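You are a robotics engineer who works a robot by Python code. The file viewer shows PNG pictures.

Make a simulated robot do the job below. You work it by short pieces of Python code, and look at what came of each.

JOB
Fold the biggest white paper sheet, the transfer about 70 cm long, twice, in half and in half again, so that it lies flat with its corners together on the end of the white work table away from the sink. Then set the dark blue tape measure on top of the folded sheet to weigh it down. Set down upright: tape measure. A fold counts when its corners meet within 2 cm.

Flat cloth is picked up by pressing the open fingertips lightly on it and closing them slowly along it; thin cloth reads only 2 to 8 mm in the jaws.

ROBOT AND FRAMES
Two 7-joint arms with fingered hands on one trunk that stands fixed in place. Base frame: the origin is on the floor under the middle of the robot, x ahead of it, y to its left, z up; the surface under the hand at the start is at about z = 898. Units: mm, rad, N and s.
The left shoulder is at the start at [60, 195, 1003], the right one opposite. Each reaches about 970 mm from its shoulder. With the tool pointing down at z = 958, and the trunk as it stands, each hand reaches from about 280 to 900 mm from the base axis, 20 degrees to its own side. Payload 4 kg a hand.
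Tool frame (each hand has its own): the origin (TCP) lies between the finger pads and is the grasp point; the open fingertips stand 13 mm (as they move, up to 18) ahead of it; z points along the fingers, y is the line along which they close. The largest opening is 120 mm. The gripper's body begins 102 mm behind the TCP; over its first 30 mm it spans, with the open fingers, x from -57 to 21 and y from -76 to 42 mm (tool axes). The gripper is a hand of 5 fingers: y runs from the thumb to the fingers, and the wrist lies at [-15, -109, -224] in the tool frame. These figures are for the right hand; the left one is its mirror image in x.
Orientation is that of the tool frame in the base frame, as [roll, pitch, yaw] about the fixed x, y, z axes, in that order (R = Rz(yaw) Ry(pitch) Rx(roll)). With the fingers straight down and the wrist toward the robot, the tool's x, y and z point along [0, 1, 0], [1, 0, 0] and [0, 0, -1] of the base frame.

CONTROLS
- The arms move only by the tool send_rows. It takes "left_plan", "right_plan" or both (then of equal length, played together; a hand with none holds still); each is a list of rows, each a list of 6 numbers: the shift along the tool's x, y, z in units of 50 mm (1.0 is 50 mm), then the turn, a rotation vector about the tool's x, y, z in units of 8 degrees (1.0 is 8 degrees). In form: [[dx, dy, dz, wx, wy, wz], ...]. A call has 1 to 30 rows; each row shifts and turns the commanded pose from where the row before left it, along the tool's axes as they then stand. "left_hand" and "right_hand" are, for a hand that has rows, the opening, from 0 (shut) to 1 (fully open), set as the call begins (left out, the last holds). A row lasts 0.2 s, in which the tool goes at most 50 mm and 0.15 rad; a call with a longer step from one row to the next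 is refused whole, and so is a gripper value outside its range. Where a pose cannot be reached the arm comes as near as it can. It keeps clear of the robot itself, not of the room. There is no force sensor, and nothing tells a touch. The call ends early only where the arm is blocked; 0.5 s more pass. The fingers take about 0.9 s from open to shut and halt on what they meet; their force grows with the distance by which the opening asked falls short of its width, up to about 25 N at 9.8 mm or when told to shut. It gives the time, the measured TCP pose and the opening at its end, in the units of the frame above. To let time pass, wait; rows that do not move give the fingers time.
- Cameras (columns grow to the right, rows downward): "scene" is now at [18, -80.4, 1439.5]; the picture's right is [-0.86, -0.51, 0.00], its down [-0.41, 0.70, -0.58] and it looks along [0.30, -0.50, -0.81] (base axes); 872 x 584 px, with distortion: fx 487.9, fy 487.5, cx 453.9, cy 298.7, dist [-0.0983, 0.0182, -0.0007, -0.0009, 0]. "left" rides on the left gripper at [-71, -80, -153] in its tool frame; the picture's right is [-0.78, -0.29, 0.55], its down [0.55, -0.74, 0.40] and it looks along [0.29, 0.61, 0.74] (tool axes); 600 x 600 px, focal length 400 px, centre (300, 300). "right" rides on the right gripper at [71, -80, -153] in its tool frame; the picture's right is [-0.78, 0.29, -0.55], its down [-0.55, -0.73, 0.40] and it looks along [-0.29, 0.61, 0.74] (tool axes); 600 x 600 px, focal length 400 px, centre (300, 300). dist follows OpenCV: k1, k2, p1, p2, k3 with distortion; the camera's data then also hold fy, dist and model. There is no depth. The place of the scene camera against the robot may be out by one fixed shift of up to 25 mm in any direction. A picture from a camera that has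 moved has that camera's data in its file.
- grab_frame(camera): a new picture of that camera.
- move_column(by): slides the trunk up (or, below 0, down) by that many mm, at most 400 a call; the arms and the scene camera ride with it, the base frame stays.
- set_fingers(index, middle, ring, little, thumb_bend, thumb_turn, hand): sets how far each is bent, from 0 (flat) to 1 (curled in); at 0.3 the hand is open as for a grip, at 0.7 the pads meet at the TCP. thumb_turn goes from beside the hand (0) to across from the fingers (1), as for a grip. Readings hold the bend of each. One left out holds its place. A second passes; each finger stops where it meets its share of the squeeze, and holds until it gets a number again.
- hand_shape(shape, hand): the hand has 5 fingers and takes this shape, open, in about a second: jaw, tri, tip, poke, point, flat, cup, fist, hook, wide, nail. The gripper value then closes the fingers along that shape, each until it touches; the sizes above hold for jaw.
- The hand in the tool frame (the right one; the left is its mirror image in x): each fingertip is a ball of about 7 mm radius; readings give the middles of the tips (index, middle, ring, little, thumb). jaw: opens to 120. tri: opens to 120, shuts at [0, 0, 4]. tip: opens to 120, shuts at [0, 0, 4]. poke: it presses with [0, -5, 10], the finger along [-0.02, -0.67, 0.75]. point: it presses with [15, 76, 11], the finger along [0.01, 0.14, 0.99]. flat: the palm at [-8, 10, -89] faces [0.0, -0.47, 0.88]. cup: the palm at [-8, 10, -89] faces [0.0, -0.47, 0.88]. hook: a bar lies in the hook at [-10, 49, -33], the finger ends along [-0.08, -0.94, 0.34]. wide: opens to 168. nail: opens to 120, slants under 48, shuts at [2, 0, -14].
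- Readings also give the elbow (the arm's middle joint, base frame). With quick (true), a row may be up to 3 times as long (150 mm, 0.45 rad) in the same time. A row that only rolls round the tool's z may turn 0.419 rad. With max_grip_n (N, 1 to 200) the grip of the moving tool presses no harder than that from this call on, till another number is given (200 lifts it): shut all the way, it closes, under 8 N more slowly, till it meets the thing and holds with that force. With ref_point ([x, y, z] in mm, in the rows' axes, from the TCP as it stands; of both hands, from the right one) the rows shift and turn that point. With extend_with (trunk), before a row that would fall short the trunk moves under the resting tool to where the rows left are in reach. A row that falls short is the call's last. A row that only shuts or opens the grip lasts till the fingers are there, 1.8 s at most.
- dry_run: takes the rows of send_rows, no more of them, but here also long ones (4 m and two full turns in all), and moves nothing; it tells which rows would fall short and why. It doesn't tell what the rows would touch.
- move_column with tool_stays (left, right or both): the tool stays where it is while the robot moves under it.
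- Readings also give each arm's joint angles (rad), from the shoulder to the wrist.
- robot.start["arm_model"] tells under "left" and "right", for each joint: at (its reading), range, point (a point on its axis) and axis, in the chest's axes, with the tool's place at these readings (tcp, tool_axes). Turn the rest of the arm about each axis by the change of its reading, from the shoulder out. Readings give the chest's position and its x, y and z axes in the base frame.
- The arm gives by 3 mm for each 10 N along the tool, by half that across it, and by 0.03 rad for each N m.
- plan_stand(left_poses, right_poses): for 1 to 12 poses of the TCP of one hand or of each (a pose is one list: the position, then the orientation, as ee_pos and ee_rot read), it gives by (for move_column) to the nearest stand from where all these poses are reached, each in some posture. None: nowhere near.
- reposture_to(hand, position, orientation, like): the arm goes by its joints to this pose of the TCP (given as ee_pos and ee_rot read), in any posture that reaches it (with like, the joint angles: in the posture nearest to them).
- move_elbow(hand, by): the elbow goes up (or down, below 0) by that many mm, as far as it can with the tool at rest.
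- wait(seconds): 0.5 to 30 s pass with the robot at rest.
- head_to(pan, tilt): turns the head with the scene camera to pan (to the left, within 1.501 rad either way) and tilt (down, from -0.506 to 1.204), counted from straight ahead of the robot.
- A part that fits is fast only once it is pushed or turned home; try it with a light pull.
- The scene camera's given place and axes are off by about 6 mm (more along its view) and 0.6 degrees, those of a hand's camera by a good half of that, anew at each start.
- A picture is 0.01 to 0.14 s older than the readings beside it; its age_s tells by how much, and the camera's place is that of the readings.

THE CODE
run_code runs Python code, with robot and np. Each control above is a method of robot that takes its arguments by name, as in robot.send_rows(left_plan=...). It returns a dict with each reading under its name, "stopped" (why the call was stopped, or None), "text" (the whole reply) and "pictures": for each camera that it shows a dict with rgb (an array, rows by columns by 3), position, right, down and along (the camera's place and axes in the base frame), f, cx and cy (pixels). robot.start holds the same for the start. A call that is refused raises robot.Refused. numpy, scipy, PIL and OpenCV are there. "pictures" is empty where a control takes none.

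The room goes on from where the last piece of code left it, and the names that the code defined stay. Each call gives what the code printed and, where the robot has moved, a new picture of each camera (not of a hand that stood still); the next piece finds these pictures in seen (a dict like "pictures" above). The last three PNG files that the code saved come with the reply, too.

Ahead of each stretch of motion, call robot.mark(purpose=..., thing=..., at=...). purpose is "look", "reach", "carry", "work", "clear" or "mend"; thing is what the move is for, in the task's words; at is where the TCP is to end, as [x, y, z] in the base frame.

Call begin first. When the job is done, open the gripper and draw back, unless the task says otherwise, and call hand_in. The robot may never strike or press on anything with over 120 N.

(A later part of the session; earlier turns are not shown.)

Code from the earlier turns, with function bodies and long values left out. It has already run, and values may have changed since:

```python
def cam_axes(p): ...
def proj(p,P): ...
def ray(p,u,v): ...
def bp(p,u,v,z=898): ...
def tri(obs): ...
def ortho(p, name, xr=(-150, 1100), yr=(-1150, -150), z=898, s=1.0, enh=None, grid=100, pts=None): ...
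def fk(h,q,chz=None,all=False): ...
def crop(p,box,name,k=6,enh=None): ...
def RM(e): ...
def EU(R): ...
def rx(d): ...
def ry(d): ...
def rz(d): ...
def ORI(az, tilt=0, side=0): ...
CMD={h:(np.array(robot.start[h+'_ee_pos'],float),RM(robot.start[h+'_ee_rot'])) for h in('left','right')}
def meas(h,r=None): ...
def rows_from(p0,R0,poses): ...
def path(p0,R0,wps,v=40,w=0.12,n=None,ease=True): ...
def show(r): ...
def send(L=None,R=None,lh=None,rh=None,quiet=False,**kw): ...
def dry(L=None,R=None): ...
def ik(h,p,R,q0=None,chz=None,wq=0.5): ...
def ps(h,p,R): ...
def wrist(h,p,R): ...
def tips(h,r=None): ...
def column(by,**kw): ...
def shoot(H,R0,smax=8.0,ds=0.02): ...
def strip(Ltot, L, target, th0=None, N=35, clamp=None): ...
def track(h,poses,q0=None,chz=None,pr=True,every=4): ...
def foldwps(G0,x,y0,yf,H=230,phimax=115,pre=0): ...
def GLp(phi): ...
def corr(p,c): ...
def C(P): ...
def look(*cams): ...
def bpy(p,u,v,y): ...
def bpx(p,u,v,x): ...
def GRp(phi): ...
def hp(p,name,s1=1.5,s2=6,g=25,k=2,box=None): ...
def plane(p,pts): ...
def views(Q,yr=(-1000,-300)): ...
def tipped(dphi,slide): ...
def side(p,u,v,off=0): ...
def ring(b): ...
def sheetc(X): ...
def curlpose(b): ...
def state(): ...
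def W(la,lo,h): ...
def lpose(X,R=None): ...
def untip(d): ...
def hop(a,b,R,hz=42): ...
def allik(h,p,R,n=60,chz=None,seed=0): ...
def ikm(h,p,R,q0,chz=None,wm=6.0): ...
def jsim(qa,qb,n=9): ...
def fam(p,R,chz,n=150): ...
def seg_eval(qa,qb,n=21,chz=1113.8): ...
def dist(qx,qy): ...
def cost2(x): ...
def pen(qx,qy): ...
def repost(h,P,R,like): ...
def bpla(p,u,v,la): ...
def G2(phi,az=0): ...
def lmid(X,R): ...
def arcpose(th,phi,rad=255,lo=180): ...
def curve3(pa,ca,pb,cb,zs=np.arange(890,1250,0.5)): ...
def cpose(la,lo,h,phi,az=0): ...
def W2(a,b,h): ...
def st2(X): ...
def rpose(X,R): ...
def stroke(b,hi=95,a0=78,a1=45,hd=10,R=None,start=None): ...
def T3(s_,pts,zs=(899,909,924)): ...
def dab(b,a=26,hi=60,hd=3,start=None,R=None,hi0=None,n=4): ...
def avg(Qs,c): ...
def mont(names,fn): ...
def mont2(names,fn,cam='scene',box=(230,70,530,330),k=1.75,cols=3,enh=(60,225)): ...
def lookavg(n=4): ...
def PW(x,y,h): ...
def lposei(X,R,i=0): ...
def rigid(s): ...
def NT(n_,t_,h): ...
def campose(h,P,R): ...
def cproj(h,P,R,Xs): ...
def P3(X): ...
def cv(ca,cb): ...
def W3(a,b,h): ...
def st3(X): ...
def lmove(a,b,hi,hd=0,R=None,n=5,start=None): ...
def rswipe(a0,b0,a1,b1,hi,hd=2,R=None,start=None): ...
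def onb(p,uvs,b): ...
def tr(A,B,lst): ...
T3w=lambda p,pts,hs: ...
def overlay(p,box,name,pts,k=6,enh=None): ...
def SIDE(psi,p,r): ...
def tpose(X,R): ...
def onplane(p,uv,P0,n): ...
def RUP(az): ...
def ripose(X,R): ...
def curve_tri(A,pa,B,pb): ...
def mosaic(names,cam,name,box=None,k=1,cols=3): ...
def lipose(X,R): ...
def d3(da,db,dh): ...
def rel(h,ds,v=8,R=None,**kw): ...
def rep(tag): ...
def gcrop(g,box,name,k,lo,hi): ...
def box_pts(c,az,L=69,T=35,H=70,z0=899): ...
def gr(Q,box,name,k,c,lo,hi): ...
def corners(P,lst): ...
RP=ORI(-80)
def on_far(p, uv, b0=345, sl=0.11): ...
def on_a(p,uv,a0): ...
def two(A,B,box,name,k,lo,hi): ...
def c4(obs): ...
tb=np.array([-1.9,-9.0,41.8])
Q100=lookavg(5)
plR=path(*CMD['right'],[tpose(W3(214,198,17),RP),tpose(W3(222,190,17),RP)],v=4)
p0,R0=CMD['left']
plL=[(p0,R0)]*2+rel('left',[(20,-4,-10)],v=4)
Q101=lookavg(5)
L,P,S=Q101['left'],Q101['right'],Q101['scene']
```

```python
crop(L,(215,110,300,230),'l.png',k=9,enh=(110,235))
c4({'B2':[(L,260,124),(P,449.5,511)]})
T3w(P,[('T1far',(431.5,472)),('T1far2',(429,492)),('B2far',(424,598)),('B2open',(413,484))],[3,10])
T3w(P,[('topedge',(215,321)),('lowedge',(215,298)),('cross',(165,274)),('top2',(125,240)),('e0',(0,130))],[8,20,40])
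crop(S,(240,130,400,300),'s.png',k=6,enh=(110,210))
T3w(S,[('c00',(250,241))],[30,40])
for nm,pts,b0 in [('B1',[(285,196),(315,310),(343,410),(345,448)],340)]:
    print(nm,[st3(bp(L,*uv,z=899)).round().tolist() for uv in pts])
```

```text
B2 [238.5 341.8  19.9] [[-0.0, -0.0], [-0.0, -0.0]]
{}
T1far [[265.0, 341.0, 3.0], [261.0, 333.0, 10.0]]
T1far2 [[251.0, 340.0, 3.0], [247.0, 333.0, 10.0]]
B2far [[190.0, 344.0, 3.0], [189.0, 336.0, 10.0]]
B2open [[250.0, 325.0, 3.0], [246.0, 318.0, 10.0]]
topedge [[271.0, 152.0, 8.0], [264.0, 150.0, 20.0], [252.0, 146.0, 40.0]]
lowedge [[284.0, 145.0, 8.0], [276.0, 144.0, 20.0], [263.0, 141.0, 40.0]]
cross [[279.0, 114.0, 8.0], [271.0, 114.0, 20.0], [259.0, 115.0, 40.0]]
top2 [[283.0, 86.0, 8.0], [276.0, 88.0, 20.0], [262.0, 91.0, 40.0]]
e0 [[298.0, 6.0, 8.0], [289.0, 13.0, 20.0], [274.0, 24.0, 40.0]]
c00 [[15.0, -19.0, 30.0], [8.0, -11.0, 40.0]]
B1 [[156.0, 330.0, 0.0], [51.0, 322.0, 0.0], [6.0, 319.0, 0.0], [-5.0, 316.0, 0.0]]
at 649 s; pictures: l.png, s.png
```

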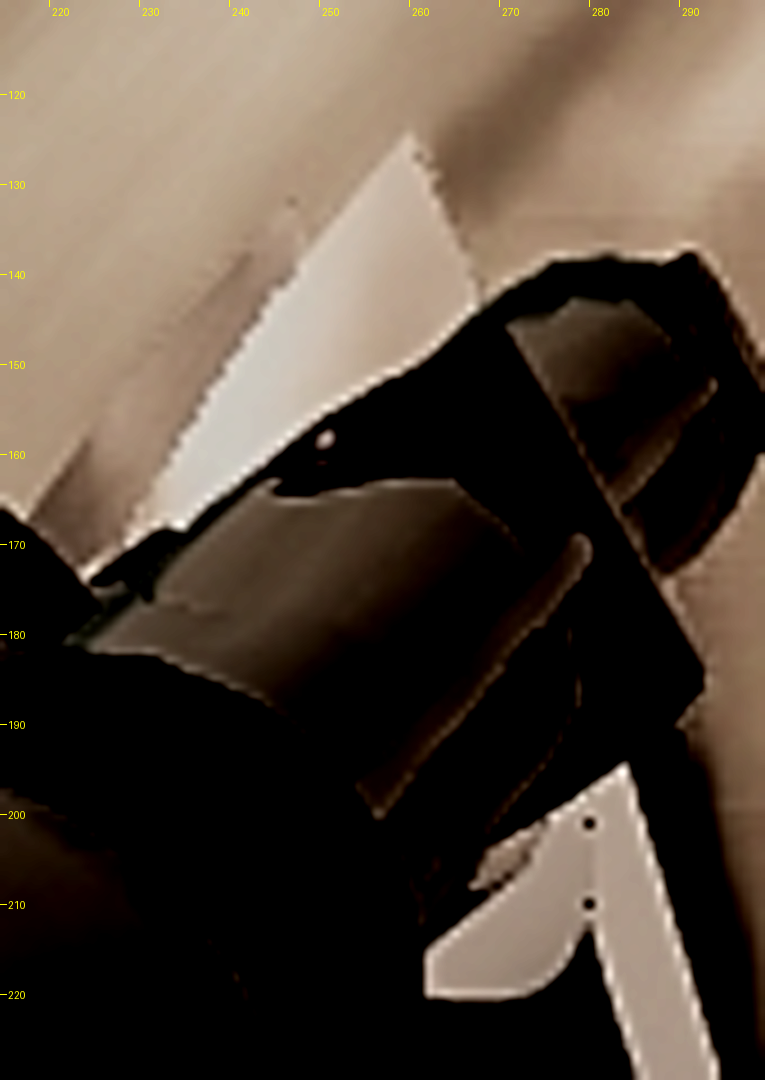

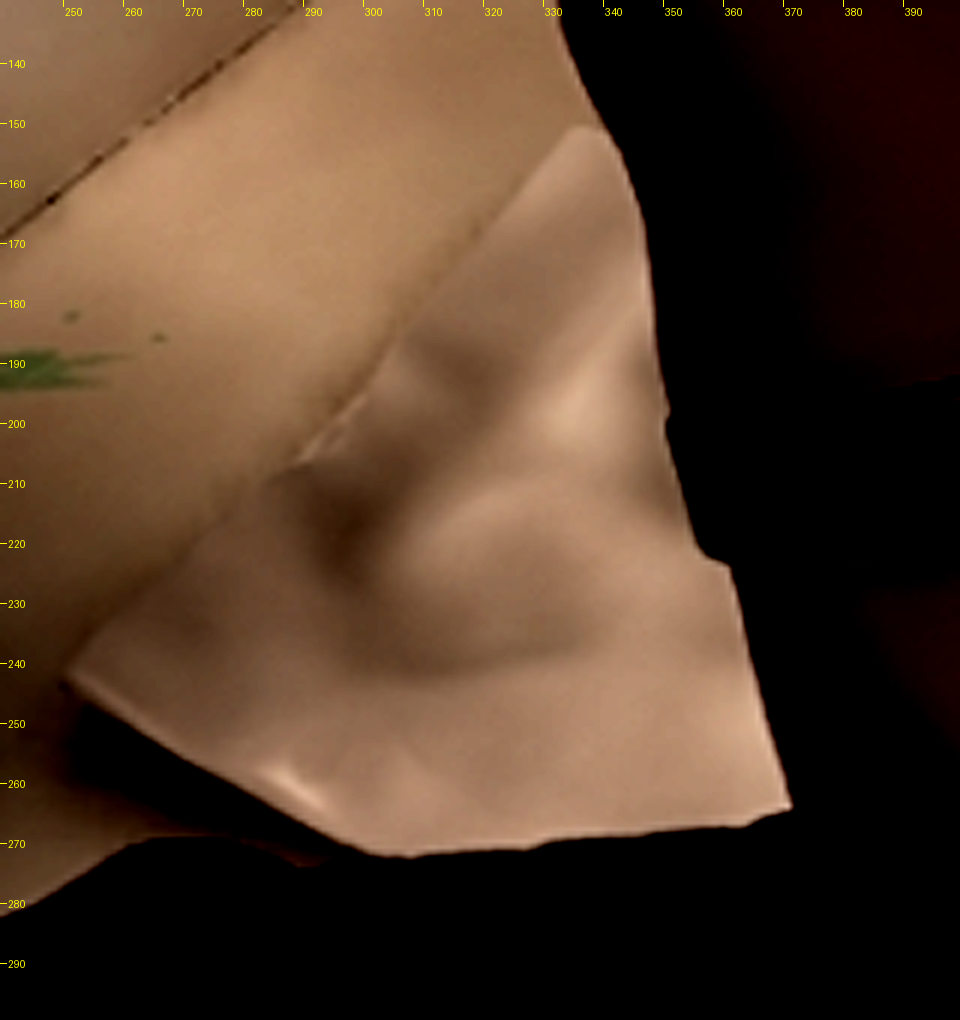

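```python
RQ=ORI(-84)
tgt=tpose(W3(279,288,24),RQ)
robot.mark(purpose='mend',thing='folded white sheet',at=tgt[0].round().tolist())
plR=path(*CMD['right'],[tpose(W3(232,200,38),RP),tpose(W3(275,270,42),RQ),tgt],v=14)
t=dry(R=plR); print(len(plR),t[:300])
if t.startswith('every'):
    r=send(R=plR); rep('')
    Q102=lookavg(5)
    L,P,S=Q102['left'],Q102['right'],Q102['scene']
    crop(P,(60,260,380,600),'c.png',k=3,enh=(60,230))
```

```text
11 every row is in reach
right fingertips at the last pose, as now bent (base frame): [[363.0, -723.0, 959.0], [347.0, -724.0, 959.0], [331.0, -726.0, 965.0], [315.0, -724.0, 979.0], [353.0, -683.0, 960.0]]
left [ 310.4 -487.5  862.5] [ 2.882 -0.03   0.101] w 45.3 err [1.1 1.2 5.9] 0.4 q [-1.09  1.25  0.16  1.49 -0.01 -0.14 -0.4 ] elb [ 213.  -72. 1300.]
right [ 357.2 -711.2  963.6] [-3.137e+00 -1.000e-03  1.030e-01] w 16.6 err [-0.5  0.3 -1.2] 0.3 q [ 0.07  0.34 -0.98  2.02 -1.3   0.23  1.76] elb [ 193. -344. 1412.]
clock 651.4 chest [2.1, -2.4, 1122.1] stopped None
 [0.0, 0.0, 0.0, 0.0, 0.34, 0.0] [0.67, 0.67, 0.68, 0.71, 0.6, 1.0]
[[164.7, 315.4, 18.1], [178.4, 293.2, 15.6], [169.1, 270.1, 19.5], [143.6, 246.5, 27.5], [115.2, 347.0, 32.4]]
[[299.6, 282.6, 59.3], [297.5, 298.7, 59.6], [296.9, 316.1, 66.3], [291.9, 330.0, 80.3], [257.5, 285.8, 60.8]]
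at 651 s; pictures: scene, right, c.png
```

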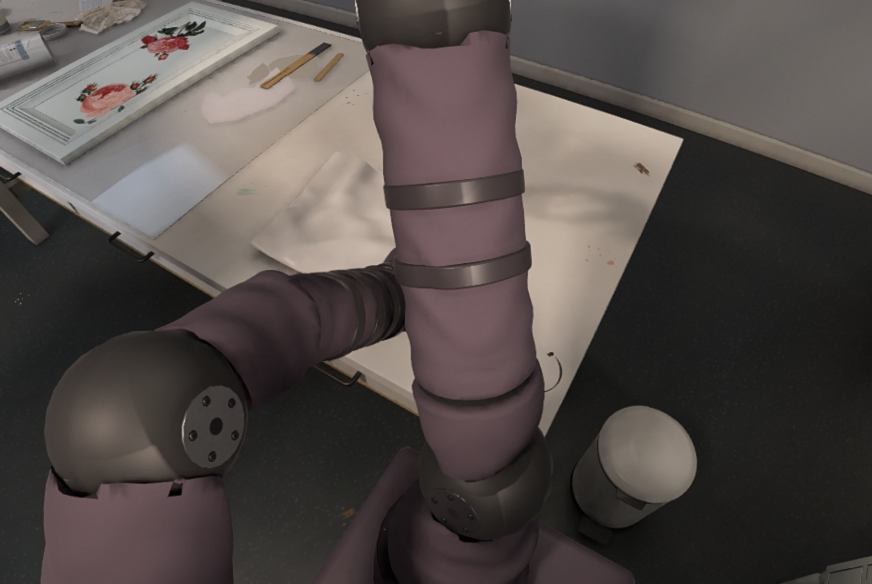

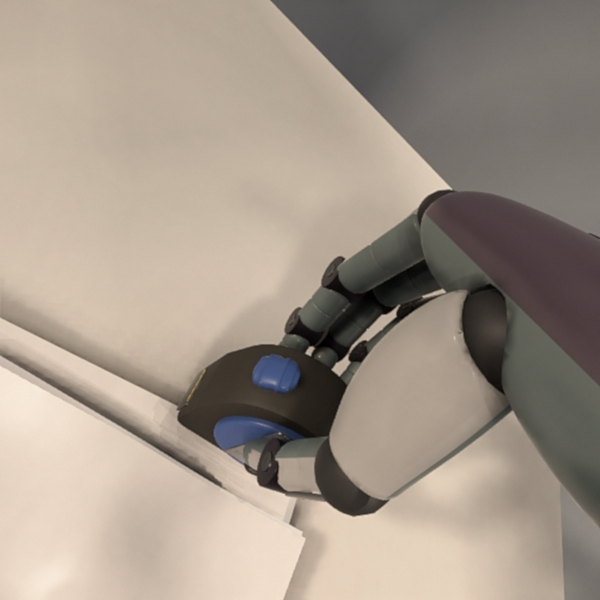

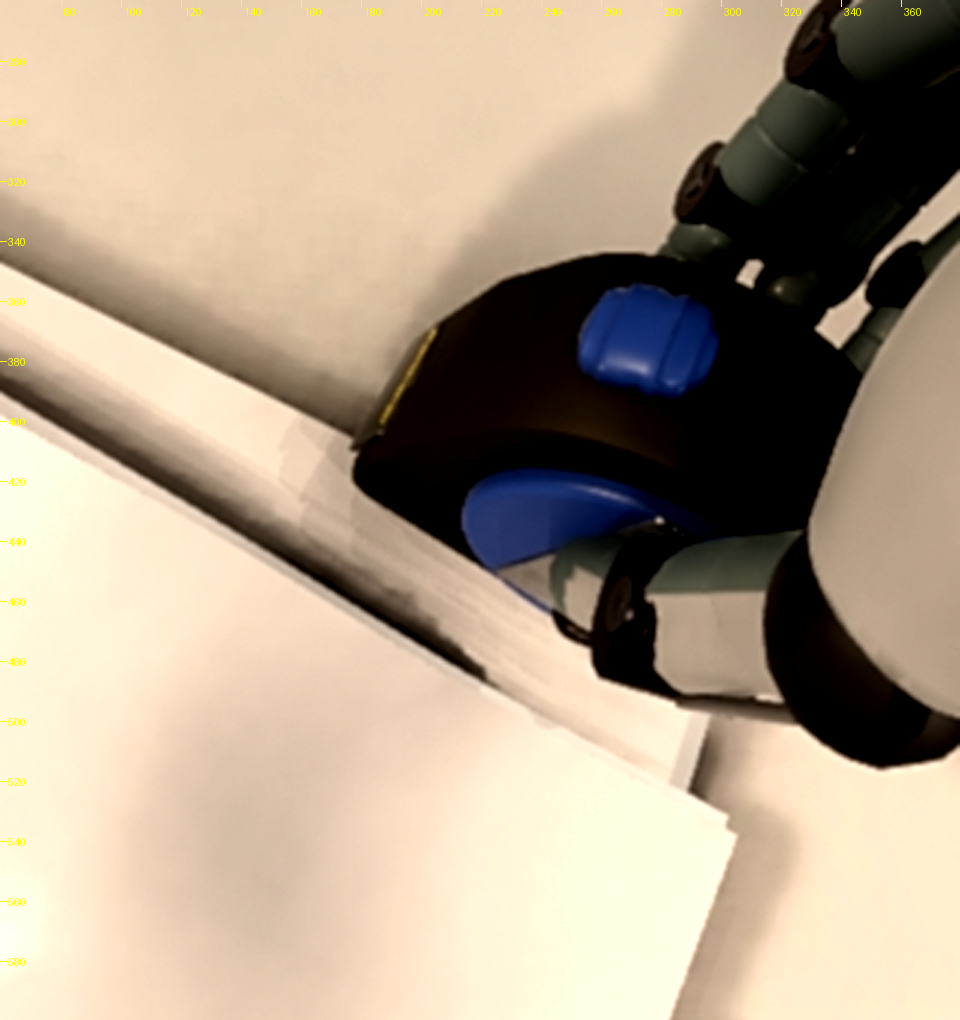

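```python
T3w(P,[('T1e0',(0,318)),('T1e1',(60,347)),('T1e2',(170,402))],[3,8,14])
T3w(P,[('T2e0',(0,354)),('T2e1',(60,390)),('T2e2',(220,486)),('T2c',(302,531)),('B2c',(305.5,537.5))],[8,14,20])
T3w(P,[('T1far',(283,521)),('B1far',(289.5,523)),('B1far2',(296,499))],[0,5,10])
# tape's bottom edge on the thumb side
hb=st3(meas('right')[0]+meas('right')[1]@tb)[2]; print('base h',hb)
T3w(P,[('tape0',(178,421)),('tape1',(225,450)),('tape2',(243,463))],[hb,hb+4])
tr(Q101['right'],P,[('B2c',(449.5,511),(305.5,537.5))])
crop(L,(215,110,300,230),'l.png',k=9,enh=(110,235))
```

```text
T1e0 [[281.0, 164.0, 3.0], [279.0, 165.0, 8.0], [278.0, 166.0, 14.0]]
T1e1 [[280.0, 191.0, 3.0], [279.0, 192.0, 8.0], [277.0, 192.0, 14.0]]
T1e2 [[278.0, 251.0, 3.0], [277.0, 250.0, 8.0], [275.0, 248.0, 14.0]]
T2e0 [[265.0, 174.0, 8.0], [264.0, 175.0, 14.0], [262.0, 176.0, 20.0]]
T2e1 [[261.0, 202.0, 8.0], [260.0, 202.0, 14.0], [258.0, 202.0, 20.0]]
T2e2 [[249.0, 290.0, 8.0], [248.0, 288.0, 14.0], [247.0, 286.0, 20.0]]
T2c [[243.0, 344.0, 8.0], [242.0, 340.0, 14.0], [241.0, 336.0, 20.0]]
B2c [[241.0, 347.0, 8.0], [240.0, 343.0, 14.0], [239.0, 339.0, 20.0]]
T1far [[245.0, 336.0, 0.0], [245.0, 333.0, 5.0], [244.0, 330.0, 10.0]]
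B1far [[246.0, 340.0, 0.0], [245.0, 337.0, 5.0], [244.0, 334.0, 10.0]]
B1far2 [[258.0, 341.0, 0.0], [257.0, 338.0, 5.0], [256.0, 335.0, 10.0]]
base h 22.8
tape0 [[266.0, 254.0, 23.0], [264.0, 253.0, 27.0]]
tape1 [[262.0, 281.0, 23.0], [261.0, 280.0, 27.0]]
tape2 [[260.0, 292.0, 23.0], [259.0, 291.0, 27.0]]
B2c [238.  338.3  22.3] [[-0.7, -1.4], [0.5, 1.8]]
at 651 s; pictures: l.png
```

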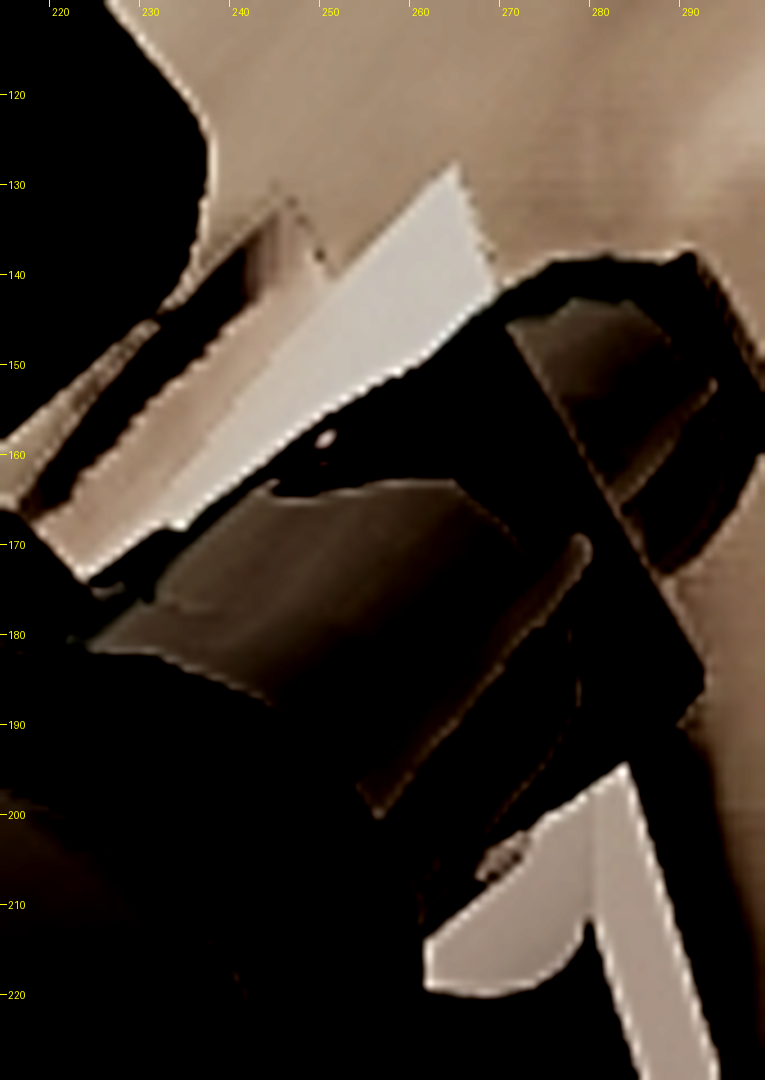

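```python
RQ=ORI(-78.5)
tgt=tpose(W3(284.5,289,0),RQ)
robot.mark(purpose='mend',thing='folded white sheet',at=tgt[0].round().tolist())
plR=path(*CMD['right'],[tpose(W3(284.5,289,14),RQ),tgt],v=3.5,w=0.04)
r=send(R=plR); rep('')
Q103=lookavg(5)
L,P,S=Q103['left'],Q103['right'],Q103['scene']
crop(P,(60,260,380,600),'c.png',k=3,enh=(60,230))
crop(L,(190,100,300,230),'l.png',k=7,enh=(60,235))
```

```text
left [ 310.4 -487.4  862.4] [ 2.882 -0.03   0.101] w 45.3 err [1.1 1.3 5.8] 0.4 q [-1.09  1.26  0.16  1.49 -0.01 -0.14 -0.4 ] elb [ 215.  -70. 1296.]
right [ 358.8 -717.4  942.4] [-3.137  0.005  0.198] w 16.7 err [ 0.4 -0.6  1.6] 0.4 q [-0.03  0.56 -1.25  2.02 -1.38 -0.09  1.87] elb [ 260. -323. 1387.]
clock 654.5 chest [2.2, -1.9, 1122.5] stopped None
 [0.0, 0.0, 0.0, 0.0, 0.34, 0.0] [0.67, 0.68, 0.69, 0.71, 0.6, 1.0]
[[164.6, 315.4, 18.0], [178.3, 293.2, 15.5], [169.0, 270.1, 19.4], [143.5, 246.5, 27.4], [115.1, 347.0, 32.3]]
[[304.9, 279.7, 38.0], [304.9, 297.3, 38.5], [306.0, 314.5, 45.3], [302.4, 328.9, 59.4], [264.7, 287.1, 39.3]]
at 655 s; pictures: scene, right, c.png, l.png
```

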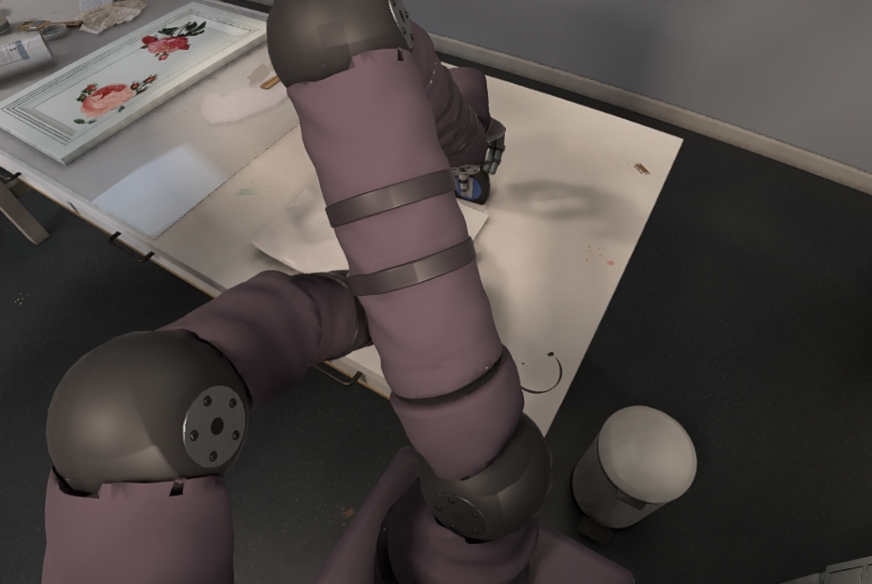

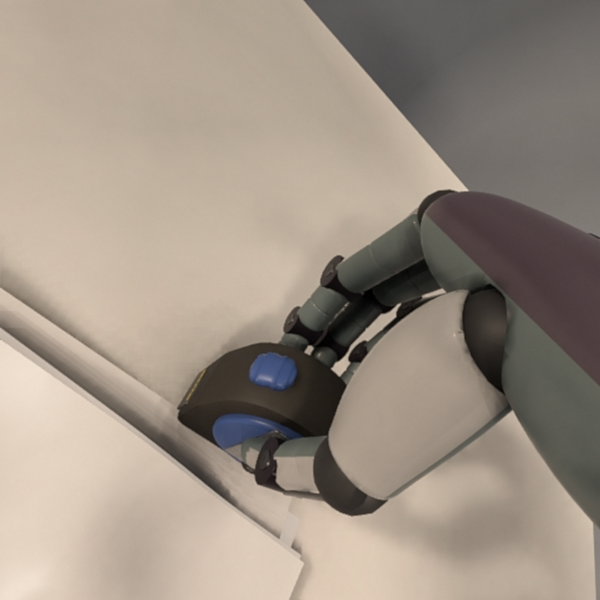

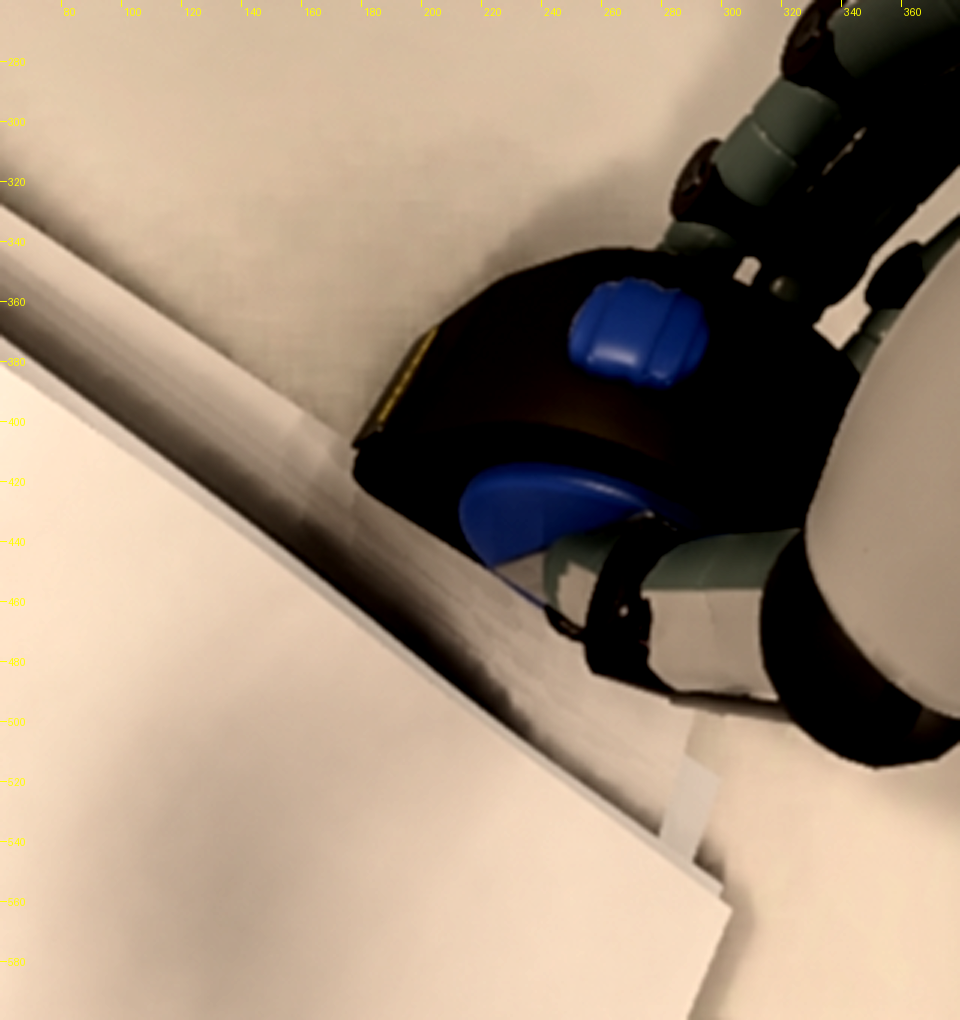

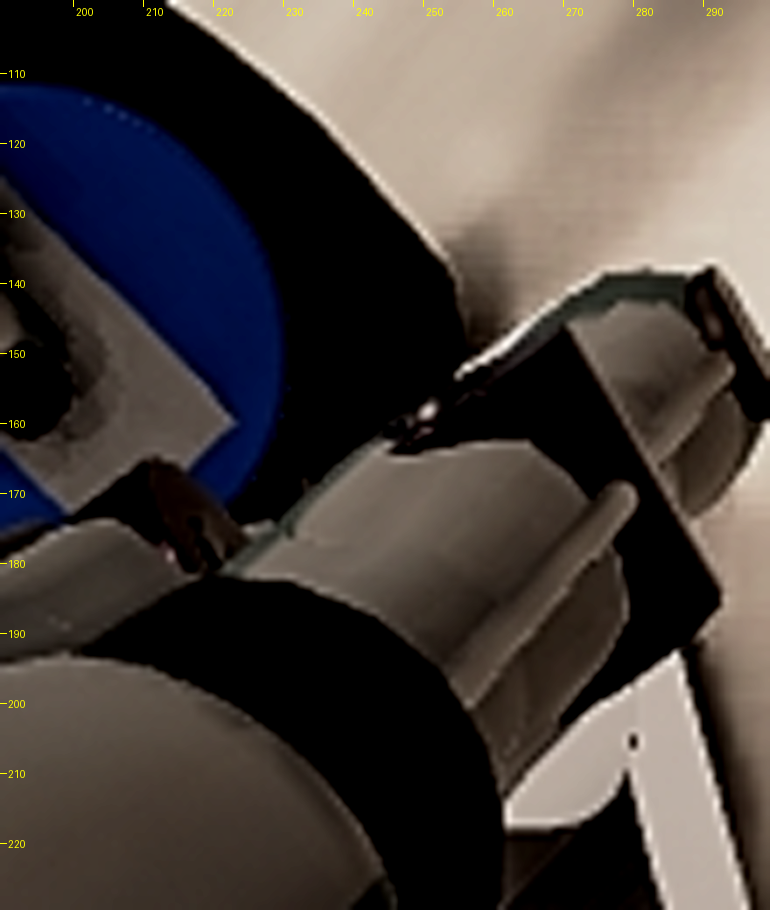

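```python
def meas_edges(P):
    pass
T3w(P,[('T1e',(170,403)),('T2e',(170,459)),('T2c',(300,555)),('B2c',(303.5,562)),('T1far',(279,538)),('B1far',(290,546)),('tape0',(178,421))],[2,8])
robot.mark(purpose='mend',thing='folded white sheet',at=(CMD['left'][0]+d3(17,-5,-1)).round().tolist())
r=send(L=rel('left',[(17,-5,-1)],v=3)); rep('')
Q104=lookavg(5)
L,P,S=Q104['left'],Q104['right'],Q104['scene']
crop(P,(60,260,380,600),'c.png',k=3,enh=(60,230))
```

```text
T1e [[275.0, 249.0, 2.0], [273.0, 248.0, 8.0]]
T2e [[254.0, 262.0, 2.0], [252.0, 260.0, 8.0]]
T2c [[243.0, 341.0, 2.0], [242.0, 337.0, 8.0]]
B2c [[241.0, 344.0, 2.0], [240.0, 340.0, 8.0]]
T1far [[245.0, 327.0, 2.0], [244.0, 324.0, 8.0]]
B1far [[244.0, 334.0, 2.0], [244.0, 331.0, 8.0]]
tape0 [[270.0, 257.0, 2.0], [268.0, 256.0, 8.0]]
left [ 318.9 -502.5  859.8] [ 2.882 -0.03   0.101] w 45.3 err [1.7 2.1 4.2] 0.4 q [-1.1   1.3   0.16  1.4  -0.02 -0.1  -0.39] elb [ 216.  -80. 1283.]
right [ 358.6 -717.4  942.4] [-3.137  0.005  0.198] w 16.8 err [ 0.2 -0.6  1.6] 0.4 q [-0.03  0.56 -1.25  2.02 -1.39 -0.09  1.88] elb [ 257. -323. 1388.]
clock 657.0 chest [2.1, -2.0, 1122.1] stopped None
 [0.0, 0.0, 0.0, 0.0, 0.34, 0.0] [0.67, 0.68, 0.69, 0.71, 0.6, 1.0]
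[[180.9, 309.6, 15.4], [194.6, 287.4, 12.9], [185.3, 264.4, 16.8], [159.9, 240.8, 24.8], [131.5, 341.2, 29.7]]
[[304.9, 279.9, 38.0], [304.9, 297.5, 38.5], [305.9, 314.7, 45.3], [302.3, 329.1, 59.4], [264.6, 287.3, 39.3]]
at 657 s; pictures: scene, left, c.png
```

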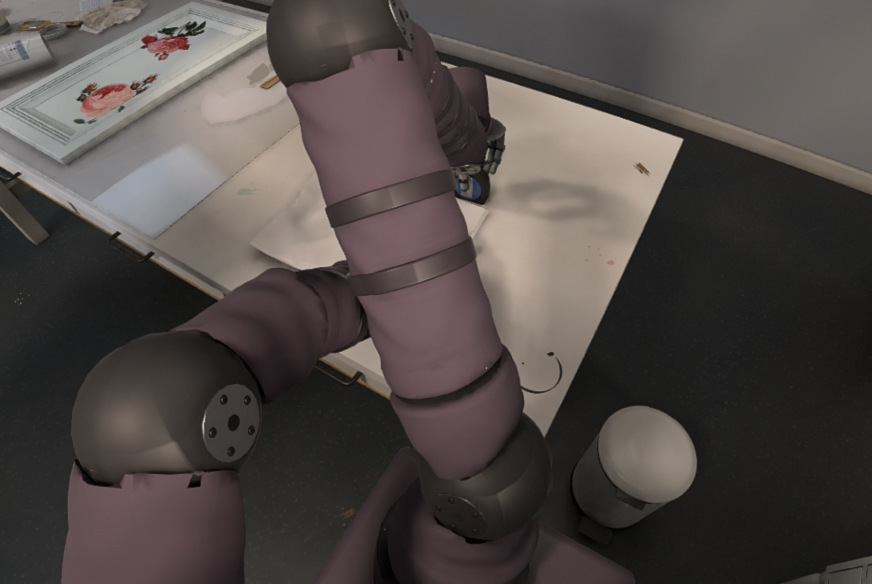

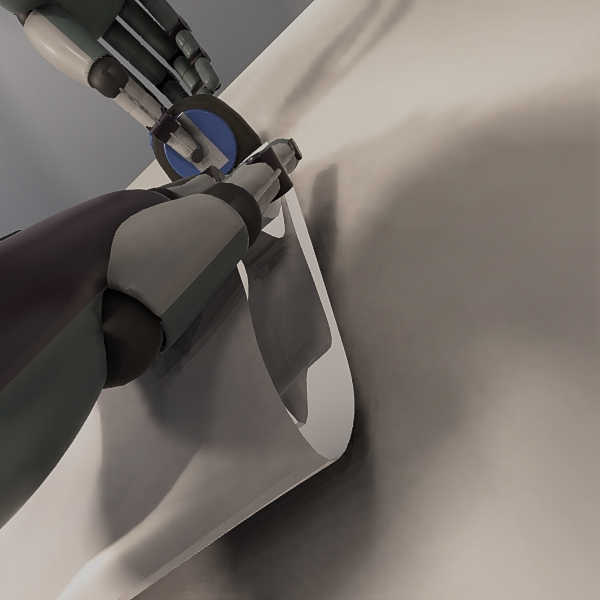

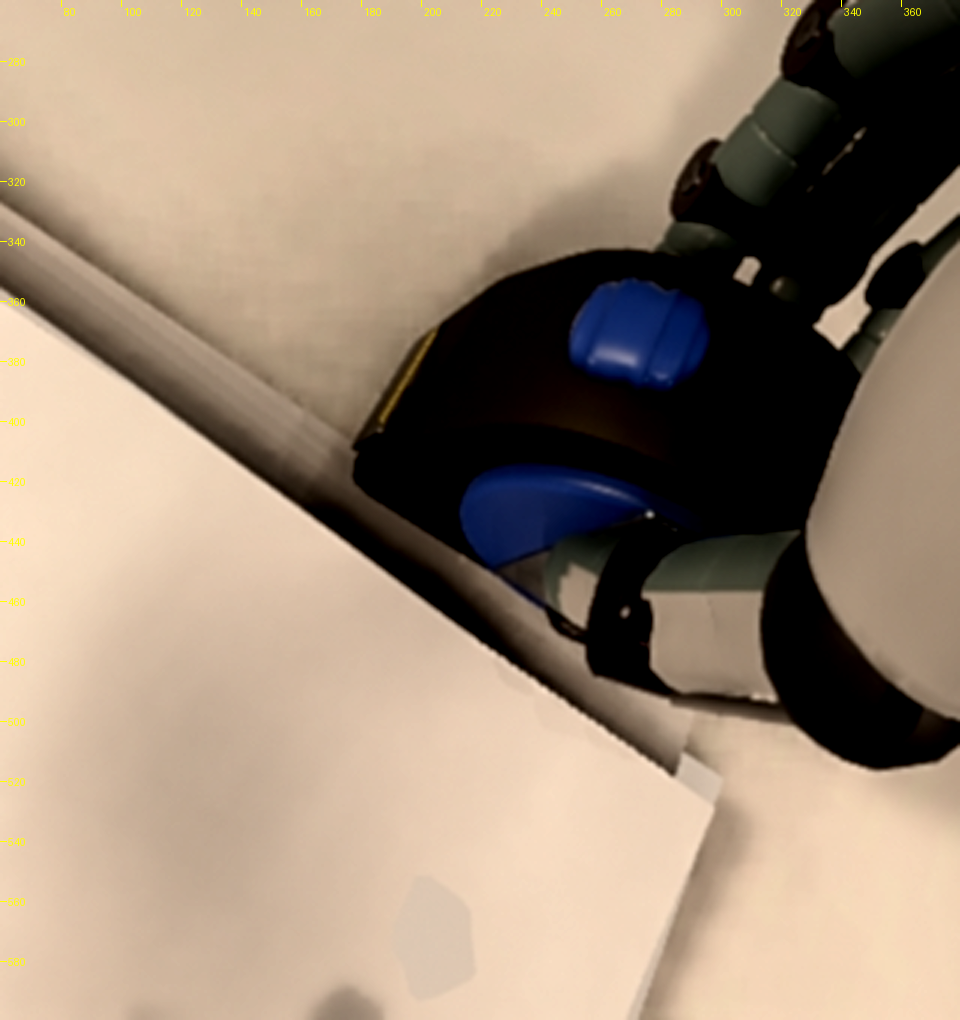

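```python
crop(P,(250,470,330,560),'c.png',k=11,enh=(150,235))
T3w(P,[('T1e',(170,401)),('T1e0',(60,326)),('B2e',(170,437)),('B2e0',(60,356)),('B2c',(298,527.5)),('T1far',(287,510)),('B1c',(300.5,519))],[0,4,8,12])
crop(S,(450,180,510,240),'s.png',k=14,enh=(100,200))
crop(L,(230,110,310,240),'l.png',k=7,enh=(100,235))
```

```text
T1e [[276.0, 249.0, 0.0], [275.0, 249.0, 4.0], [274.0, 248.0, 8.0], [272.0, 247.0, 12.0]]
T1e0 [[281.0, 190.0, 0.0], [279.0, 191.0, 4.0], [278.0, 191.0, 8.0], [276.0, 192.0, 12.0]]
B2e [[262.0, 258.0, 0.0], [261.0, 257.0, 4.0], [260.0, 256.0, 8.0], [259.0, 255.0, 12.0]]
B2e0 [[270.0, 198.0, 0.0], [268.0, 199.0, 4.0], [267.0, 199.0, 8.0], [266.0, 200.0, 12.0]]
B2c [[254.0, 337.0, 0.0], [253.0, 335.0, 4.0], [252.0, 332.0, 8.0], [251.0, 330.0, 12.0]]
T1far [[258.0, 328.0, 0.0], [258.0, 326.0, 4.0], [257.0, 324.0, 8.0], [256.0, 321.0, 12.0]]
B1c [[258.0, 337.0, 0.0], [257.0, 335.0, 4.0], [256.0, 332.0, 8.0], [255.0, 330.0, 12.0]]
at 657 s; pictures: c.png, s.png, l.png
```

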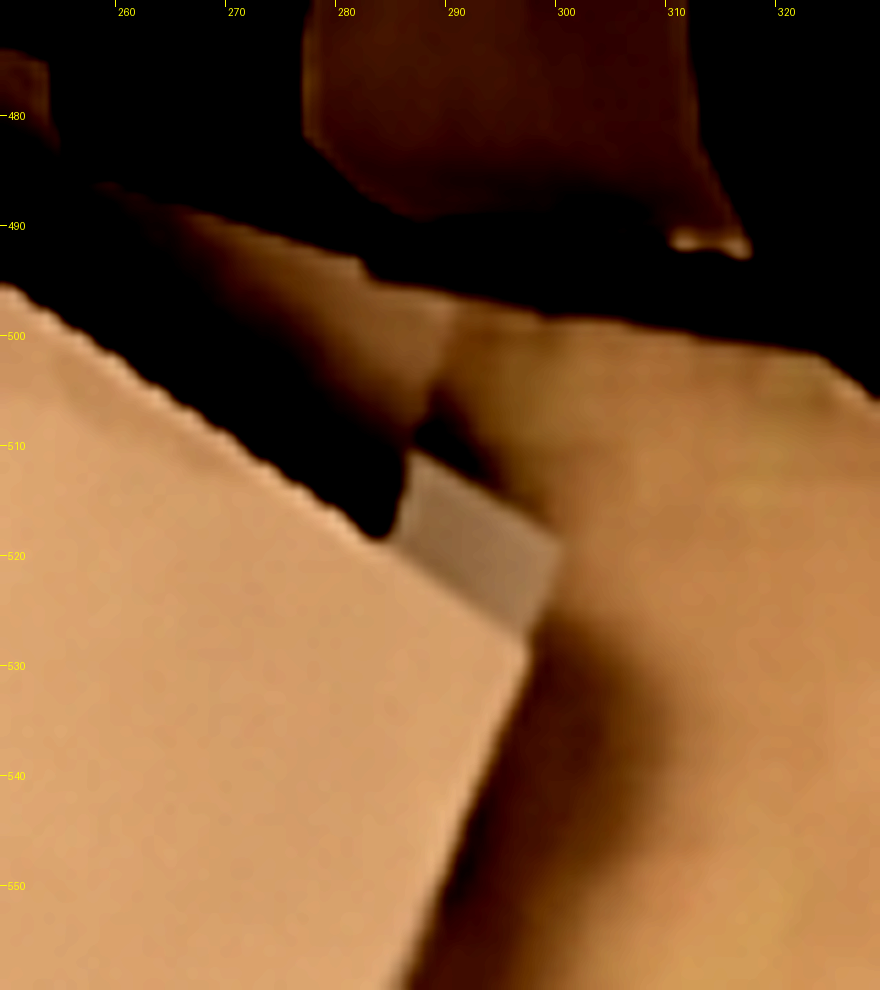

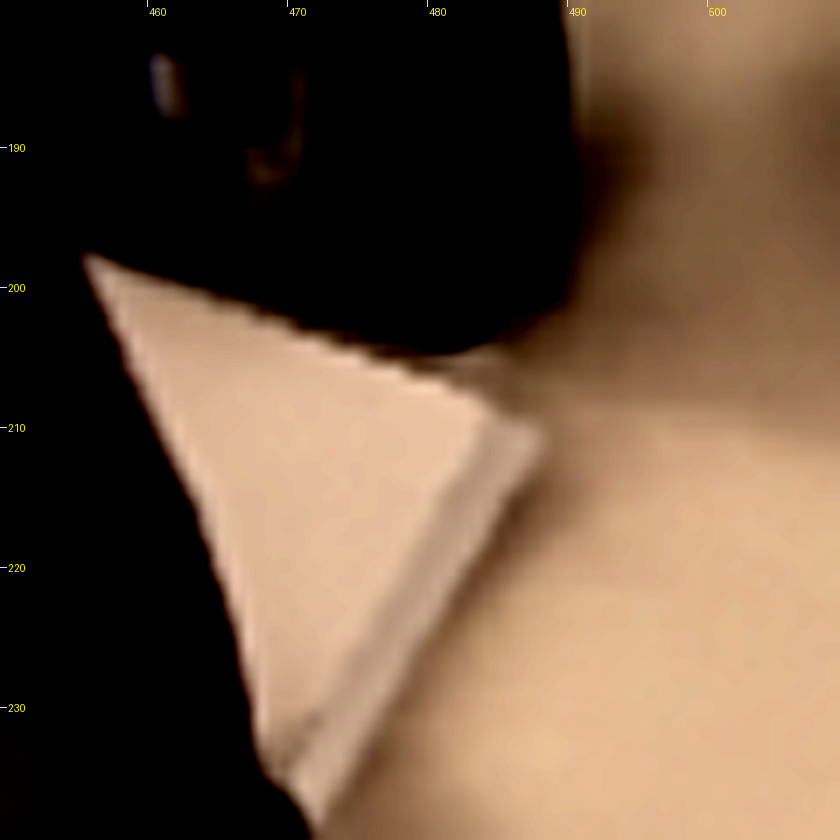

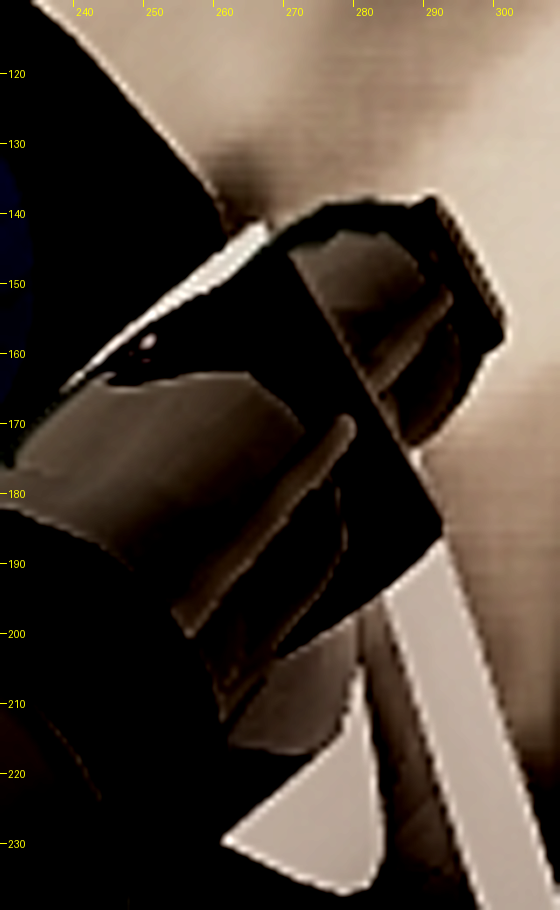

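```python
robot.mark(purpose='mend',thing='folded white sheet',at=(CMD['left'][0]+d3(10,-1,-0.5)).round().tolist())
r=send(L=rel('left',[(10,-1,-0.5)],v=2.5)); rep('')
Q105=lookavg(5)
L,P,S=Q105['left'],Q105['right'],Q105['scene']
crop(P,(0,260,380,600),'c.png',k=3,enh=(60,230))
crop(P,(250,470,330,560),'c2.png',k=11,enh=(130,235))
crop(S,(450,180,510,240),'s.png',k=14,enh=(100,200))
```

```text
left [ 320.8 -512.5  860.6] [ 2.882 -0.03   0.101] w 45.3 err [0.9 1.7 5.5] 0.4 q [-1.1   1.32  0.15  1.35 -0.03 -0.08 -0.38] elb [ 214.  -86. 1277.]
right [ 358.5 -717.4  942.3] [-3.137  0.005  0.198] w 16.4 err [ 0.1 -0.6  1.5] 0.4 q [-0.03  0.56 -1.25  2.02 -1.38 -0.09  1.87] elb [ 257. -323. 1388.]
clock 659.3 chest [2.1, -2.0, 1122.3] stopped None
 [0.0, 0.0, 0.0, 0.0, 0.34, 0.0] [0.67, 0.68, 0.69, 0.71, 0.6, 1.0]
[[191.1, 309.5, 16.2], [204.8, 287.3, 13.7], [195.5, 264.2, 17.6], [170.0, 240.6, 25.6], [141.6, 341.1, 30.5]]
[[304.9, 280.0, 37.9], [304.9, 297.6, 38.4], [305.9, 314.8, 45.2], [302.3, 329.2, 59.3], [264.6, 287.4, 39.2]]
at 659 s; pictures: scene, left, c.png, c2.png, s.png
```

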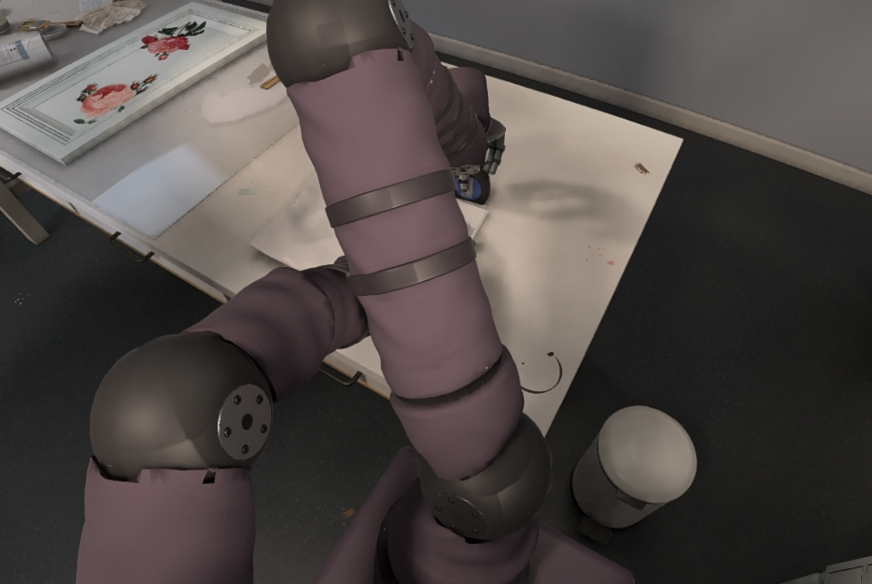

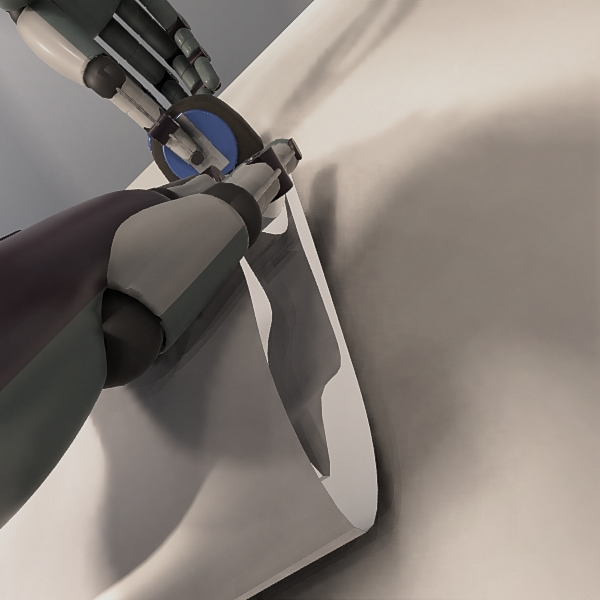

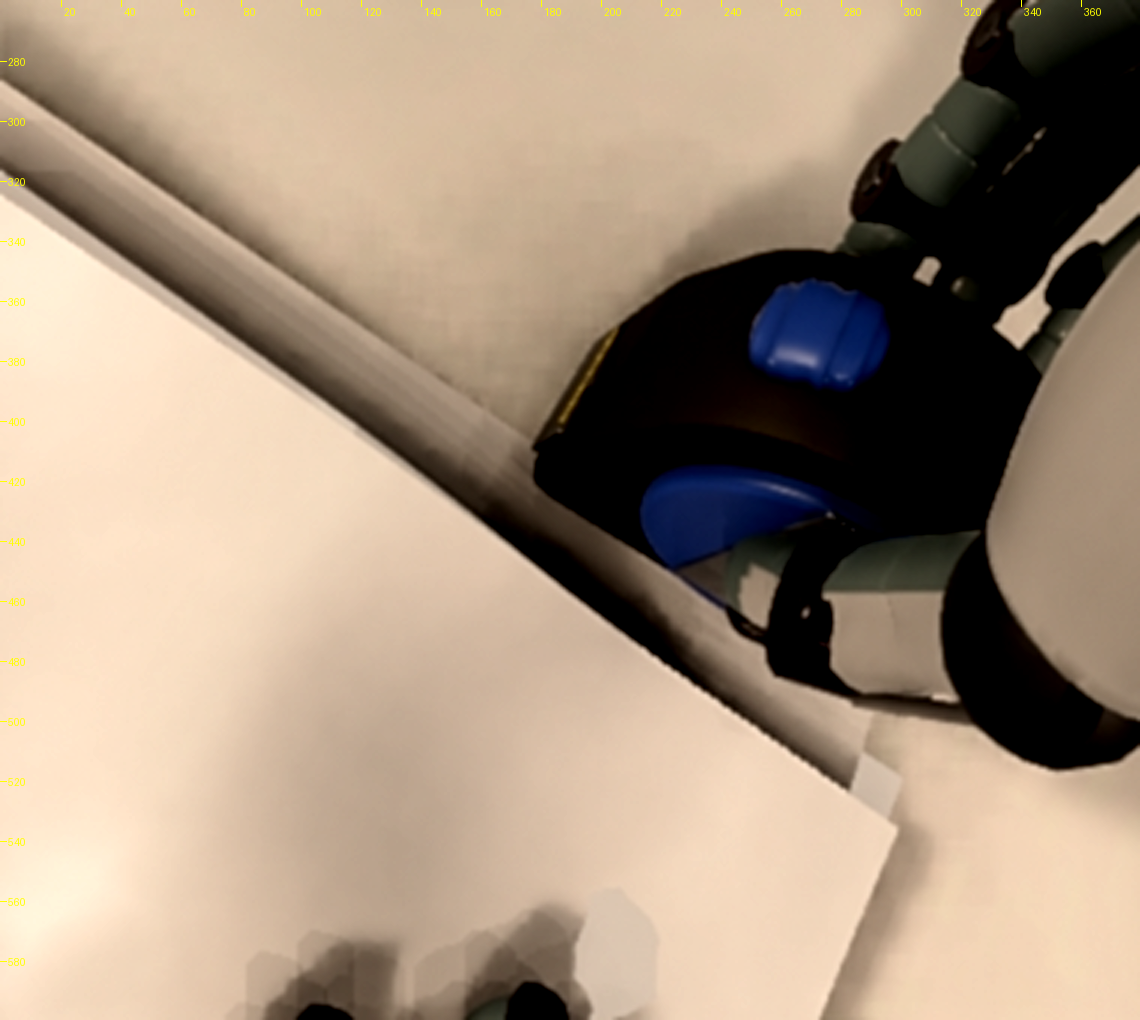

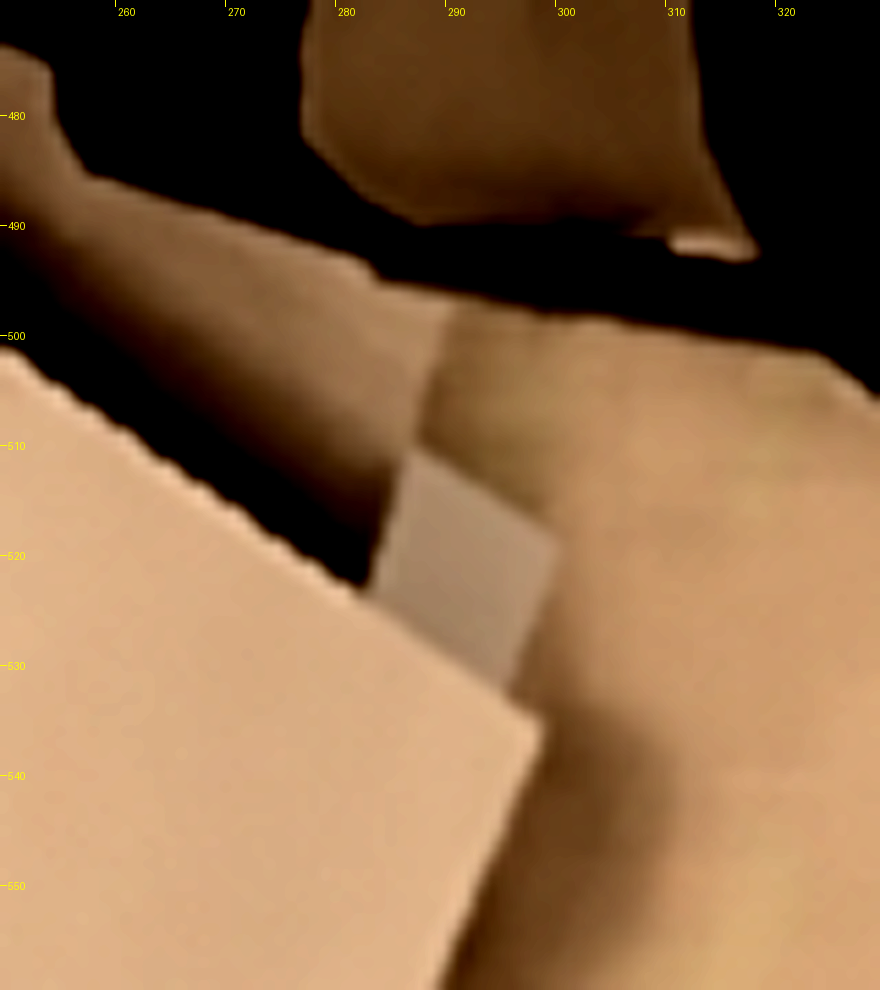

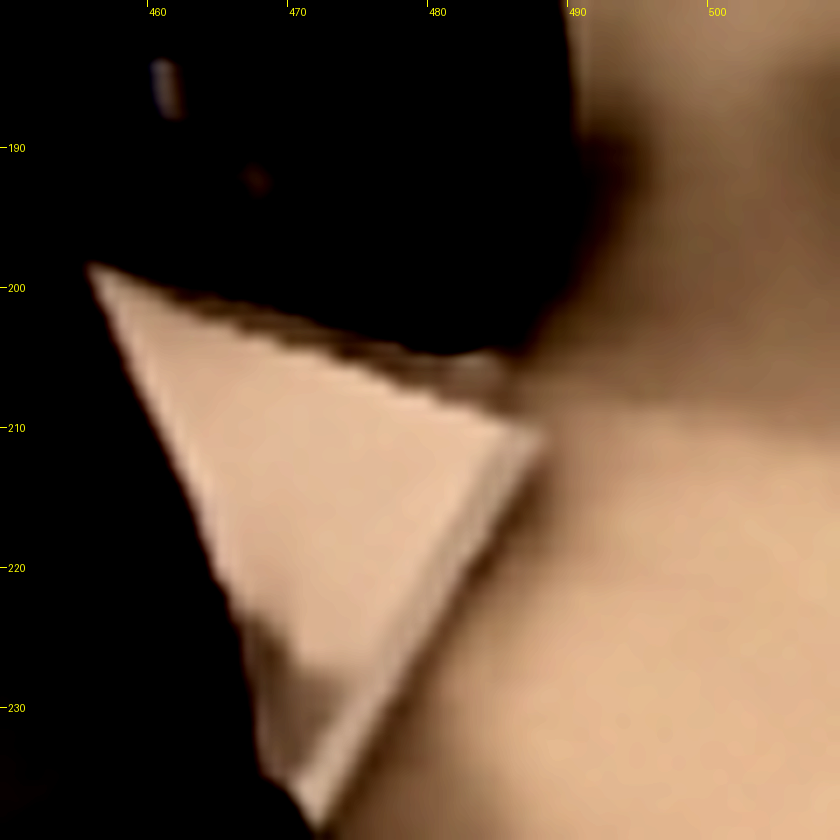

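```python
robot.mark(purpose='mend',thing='folded white sheet',at=(CMD['left'][0]+d3(11,-3,-4.5)).round().tolist())
r=send(L=rel('left',[(0.5,0,-4.5),(11,-3,-4.5)],v=2.2)); rep('')
Q106=lookavg(5)
L,P,S=Q106['left'],Q106['right'],Q106['scene']
crop(P,(0,260,380,600),'c.png',k=3,enh=(60,230))
crop(P,(250,470,330,560),'c2.png',k=11,enh=(130,235))
crop(S,(450,180,510,240),'s.png',k=14,enh=(100,200))
```

```text
left [ 325.4 -521.4  857.5] [ 2.88  -0.03   0.101] w 45.3 err [0.6 3.1 6.9] 0.3 q [-1.1   1.36  0.16  1.3  -0.04 -0.05 -0.37] elb [ 215.  -89. 1266.]
right [ 357.2 -718.4  941.4] [-3.139  0.007  0.196] w 16.4 err [-1.2 -1.6  0.6] 0.5 q [-0.03  0.56 -1.25  2.02 -1.38 -0.09  1.87] elb [ 257. -323. 1388.]
clock 662.4 chest [2.0, -2.0, 1122.5] stopped None
 [0.0, 0.0, 0.0, 0.0, 0.34, 0.0] [0.68, 0.68, 0.68, 0.71, 0.6, 1.0]
[[200.6, 306.5, 13.4], [214.3, 284.3, 10.9], [204.9, 261.2, 14.7], [179.5, 237.6, 22.7], [151.1, 338.1, 27.6]]
[[304.8, 279.7, 37.5], [306.5, 298.2, 37.5], [308.1, 315.2, 44.2], [303.0, 330.6, 58.5], [265.0, 289.9, 38.4]]
at 662 s; pictures: scene, left, c.png, c2.png, s.png
```

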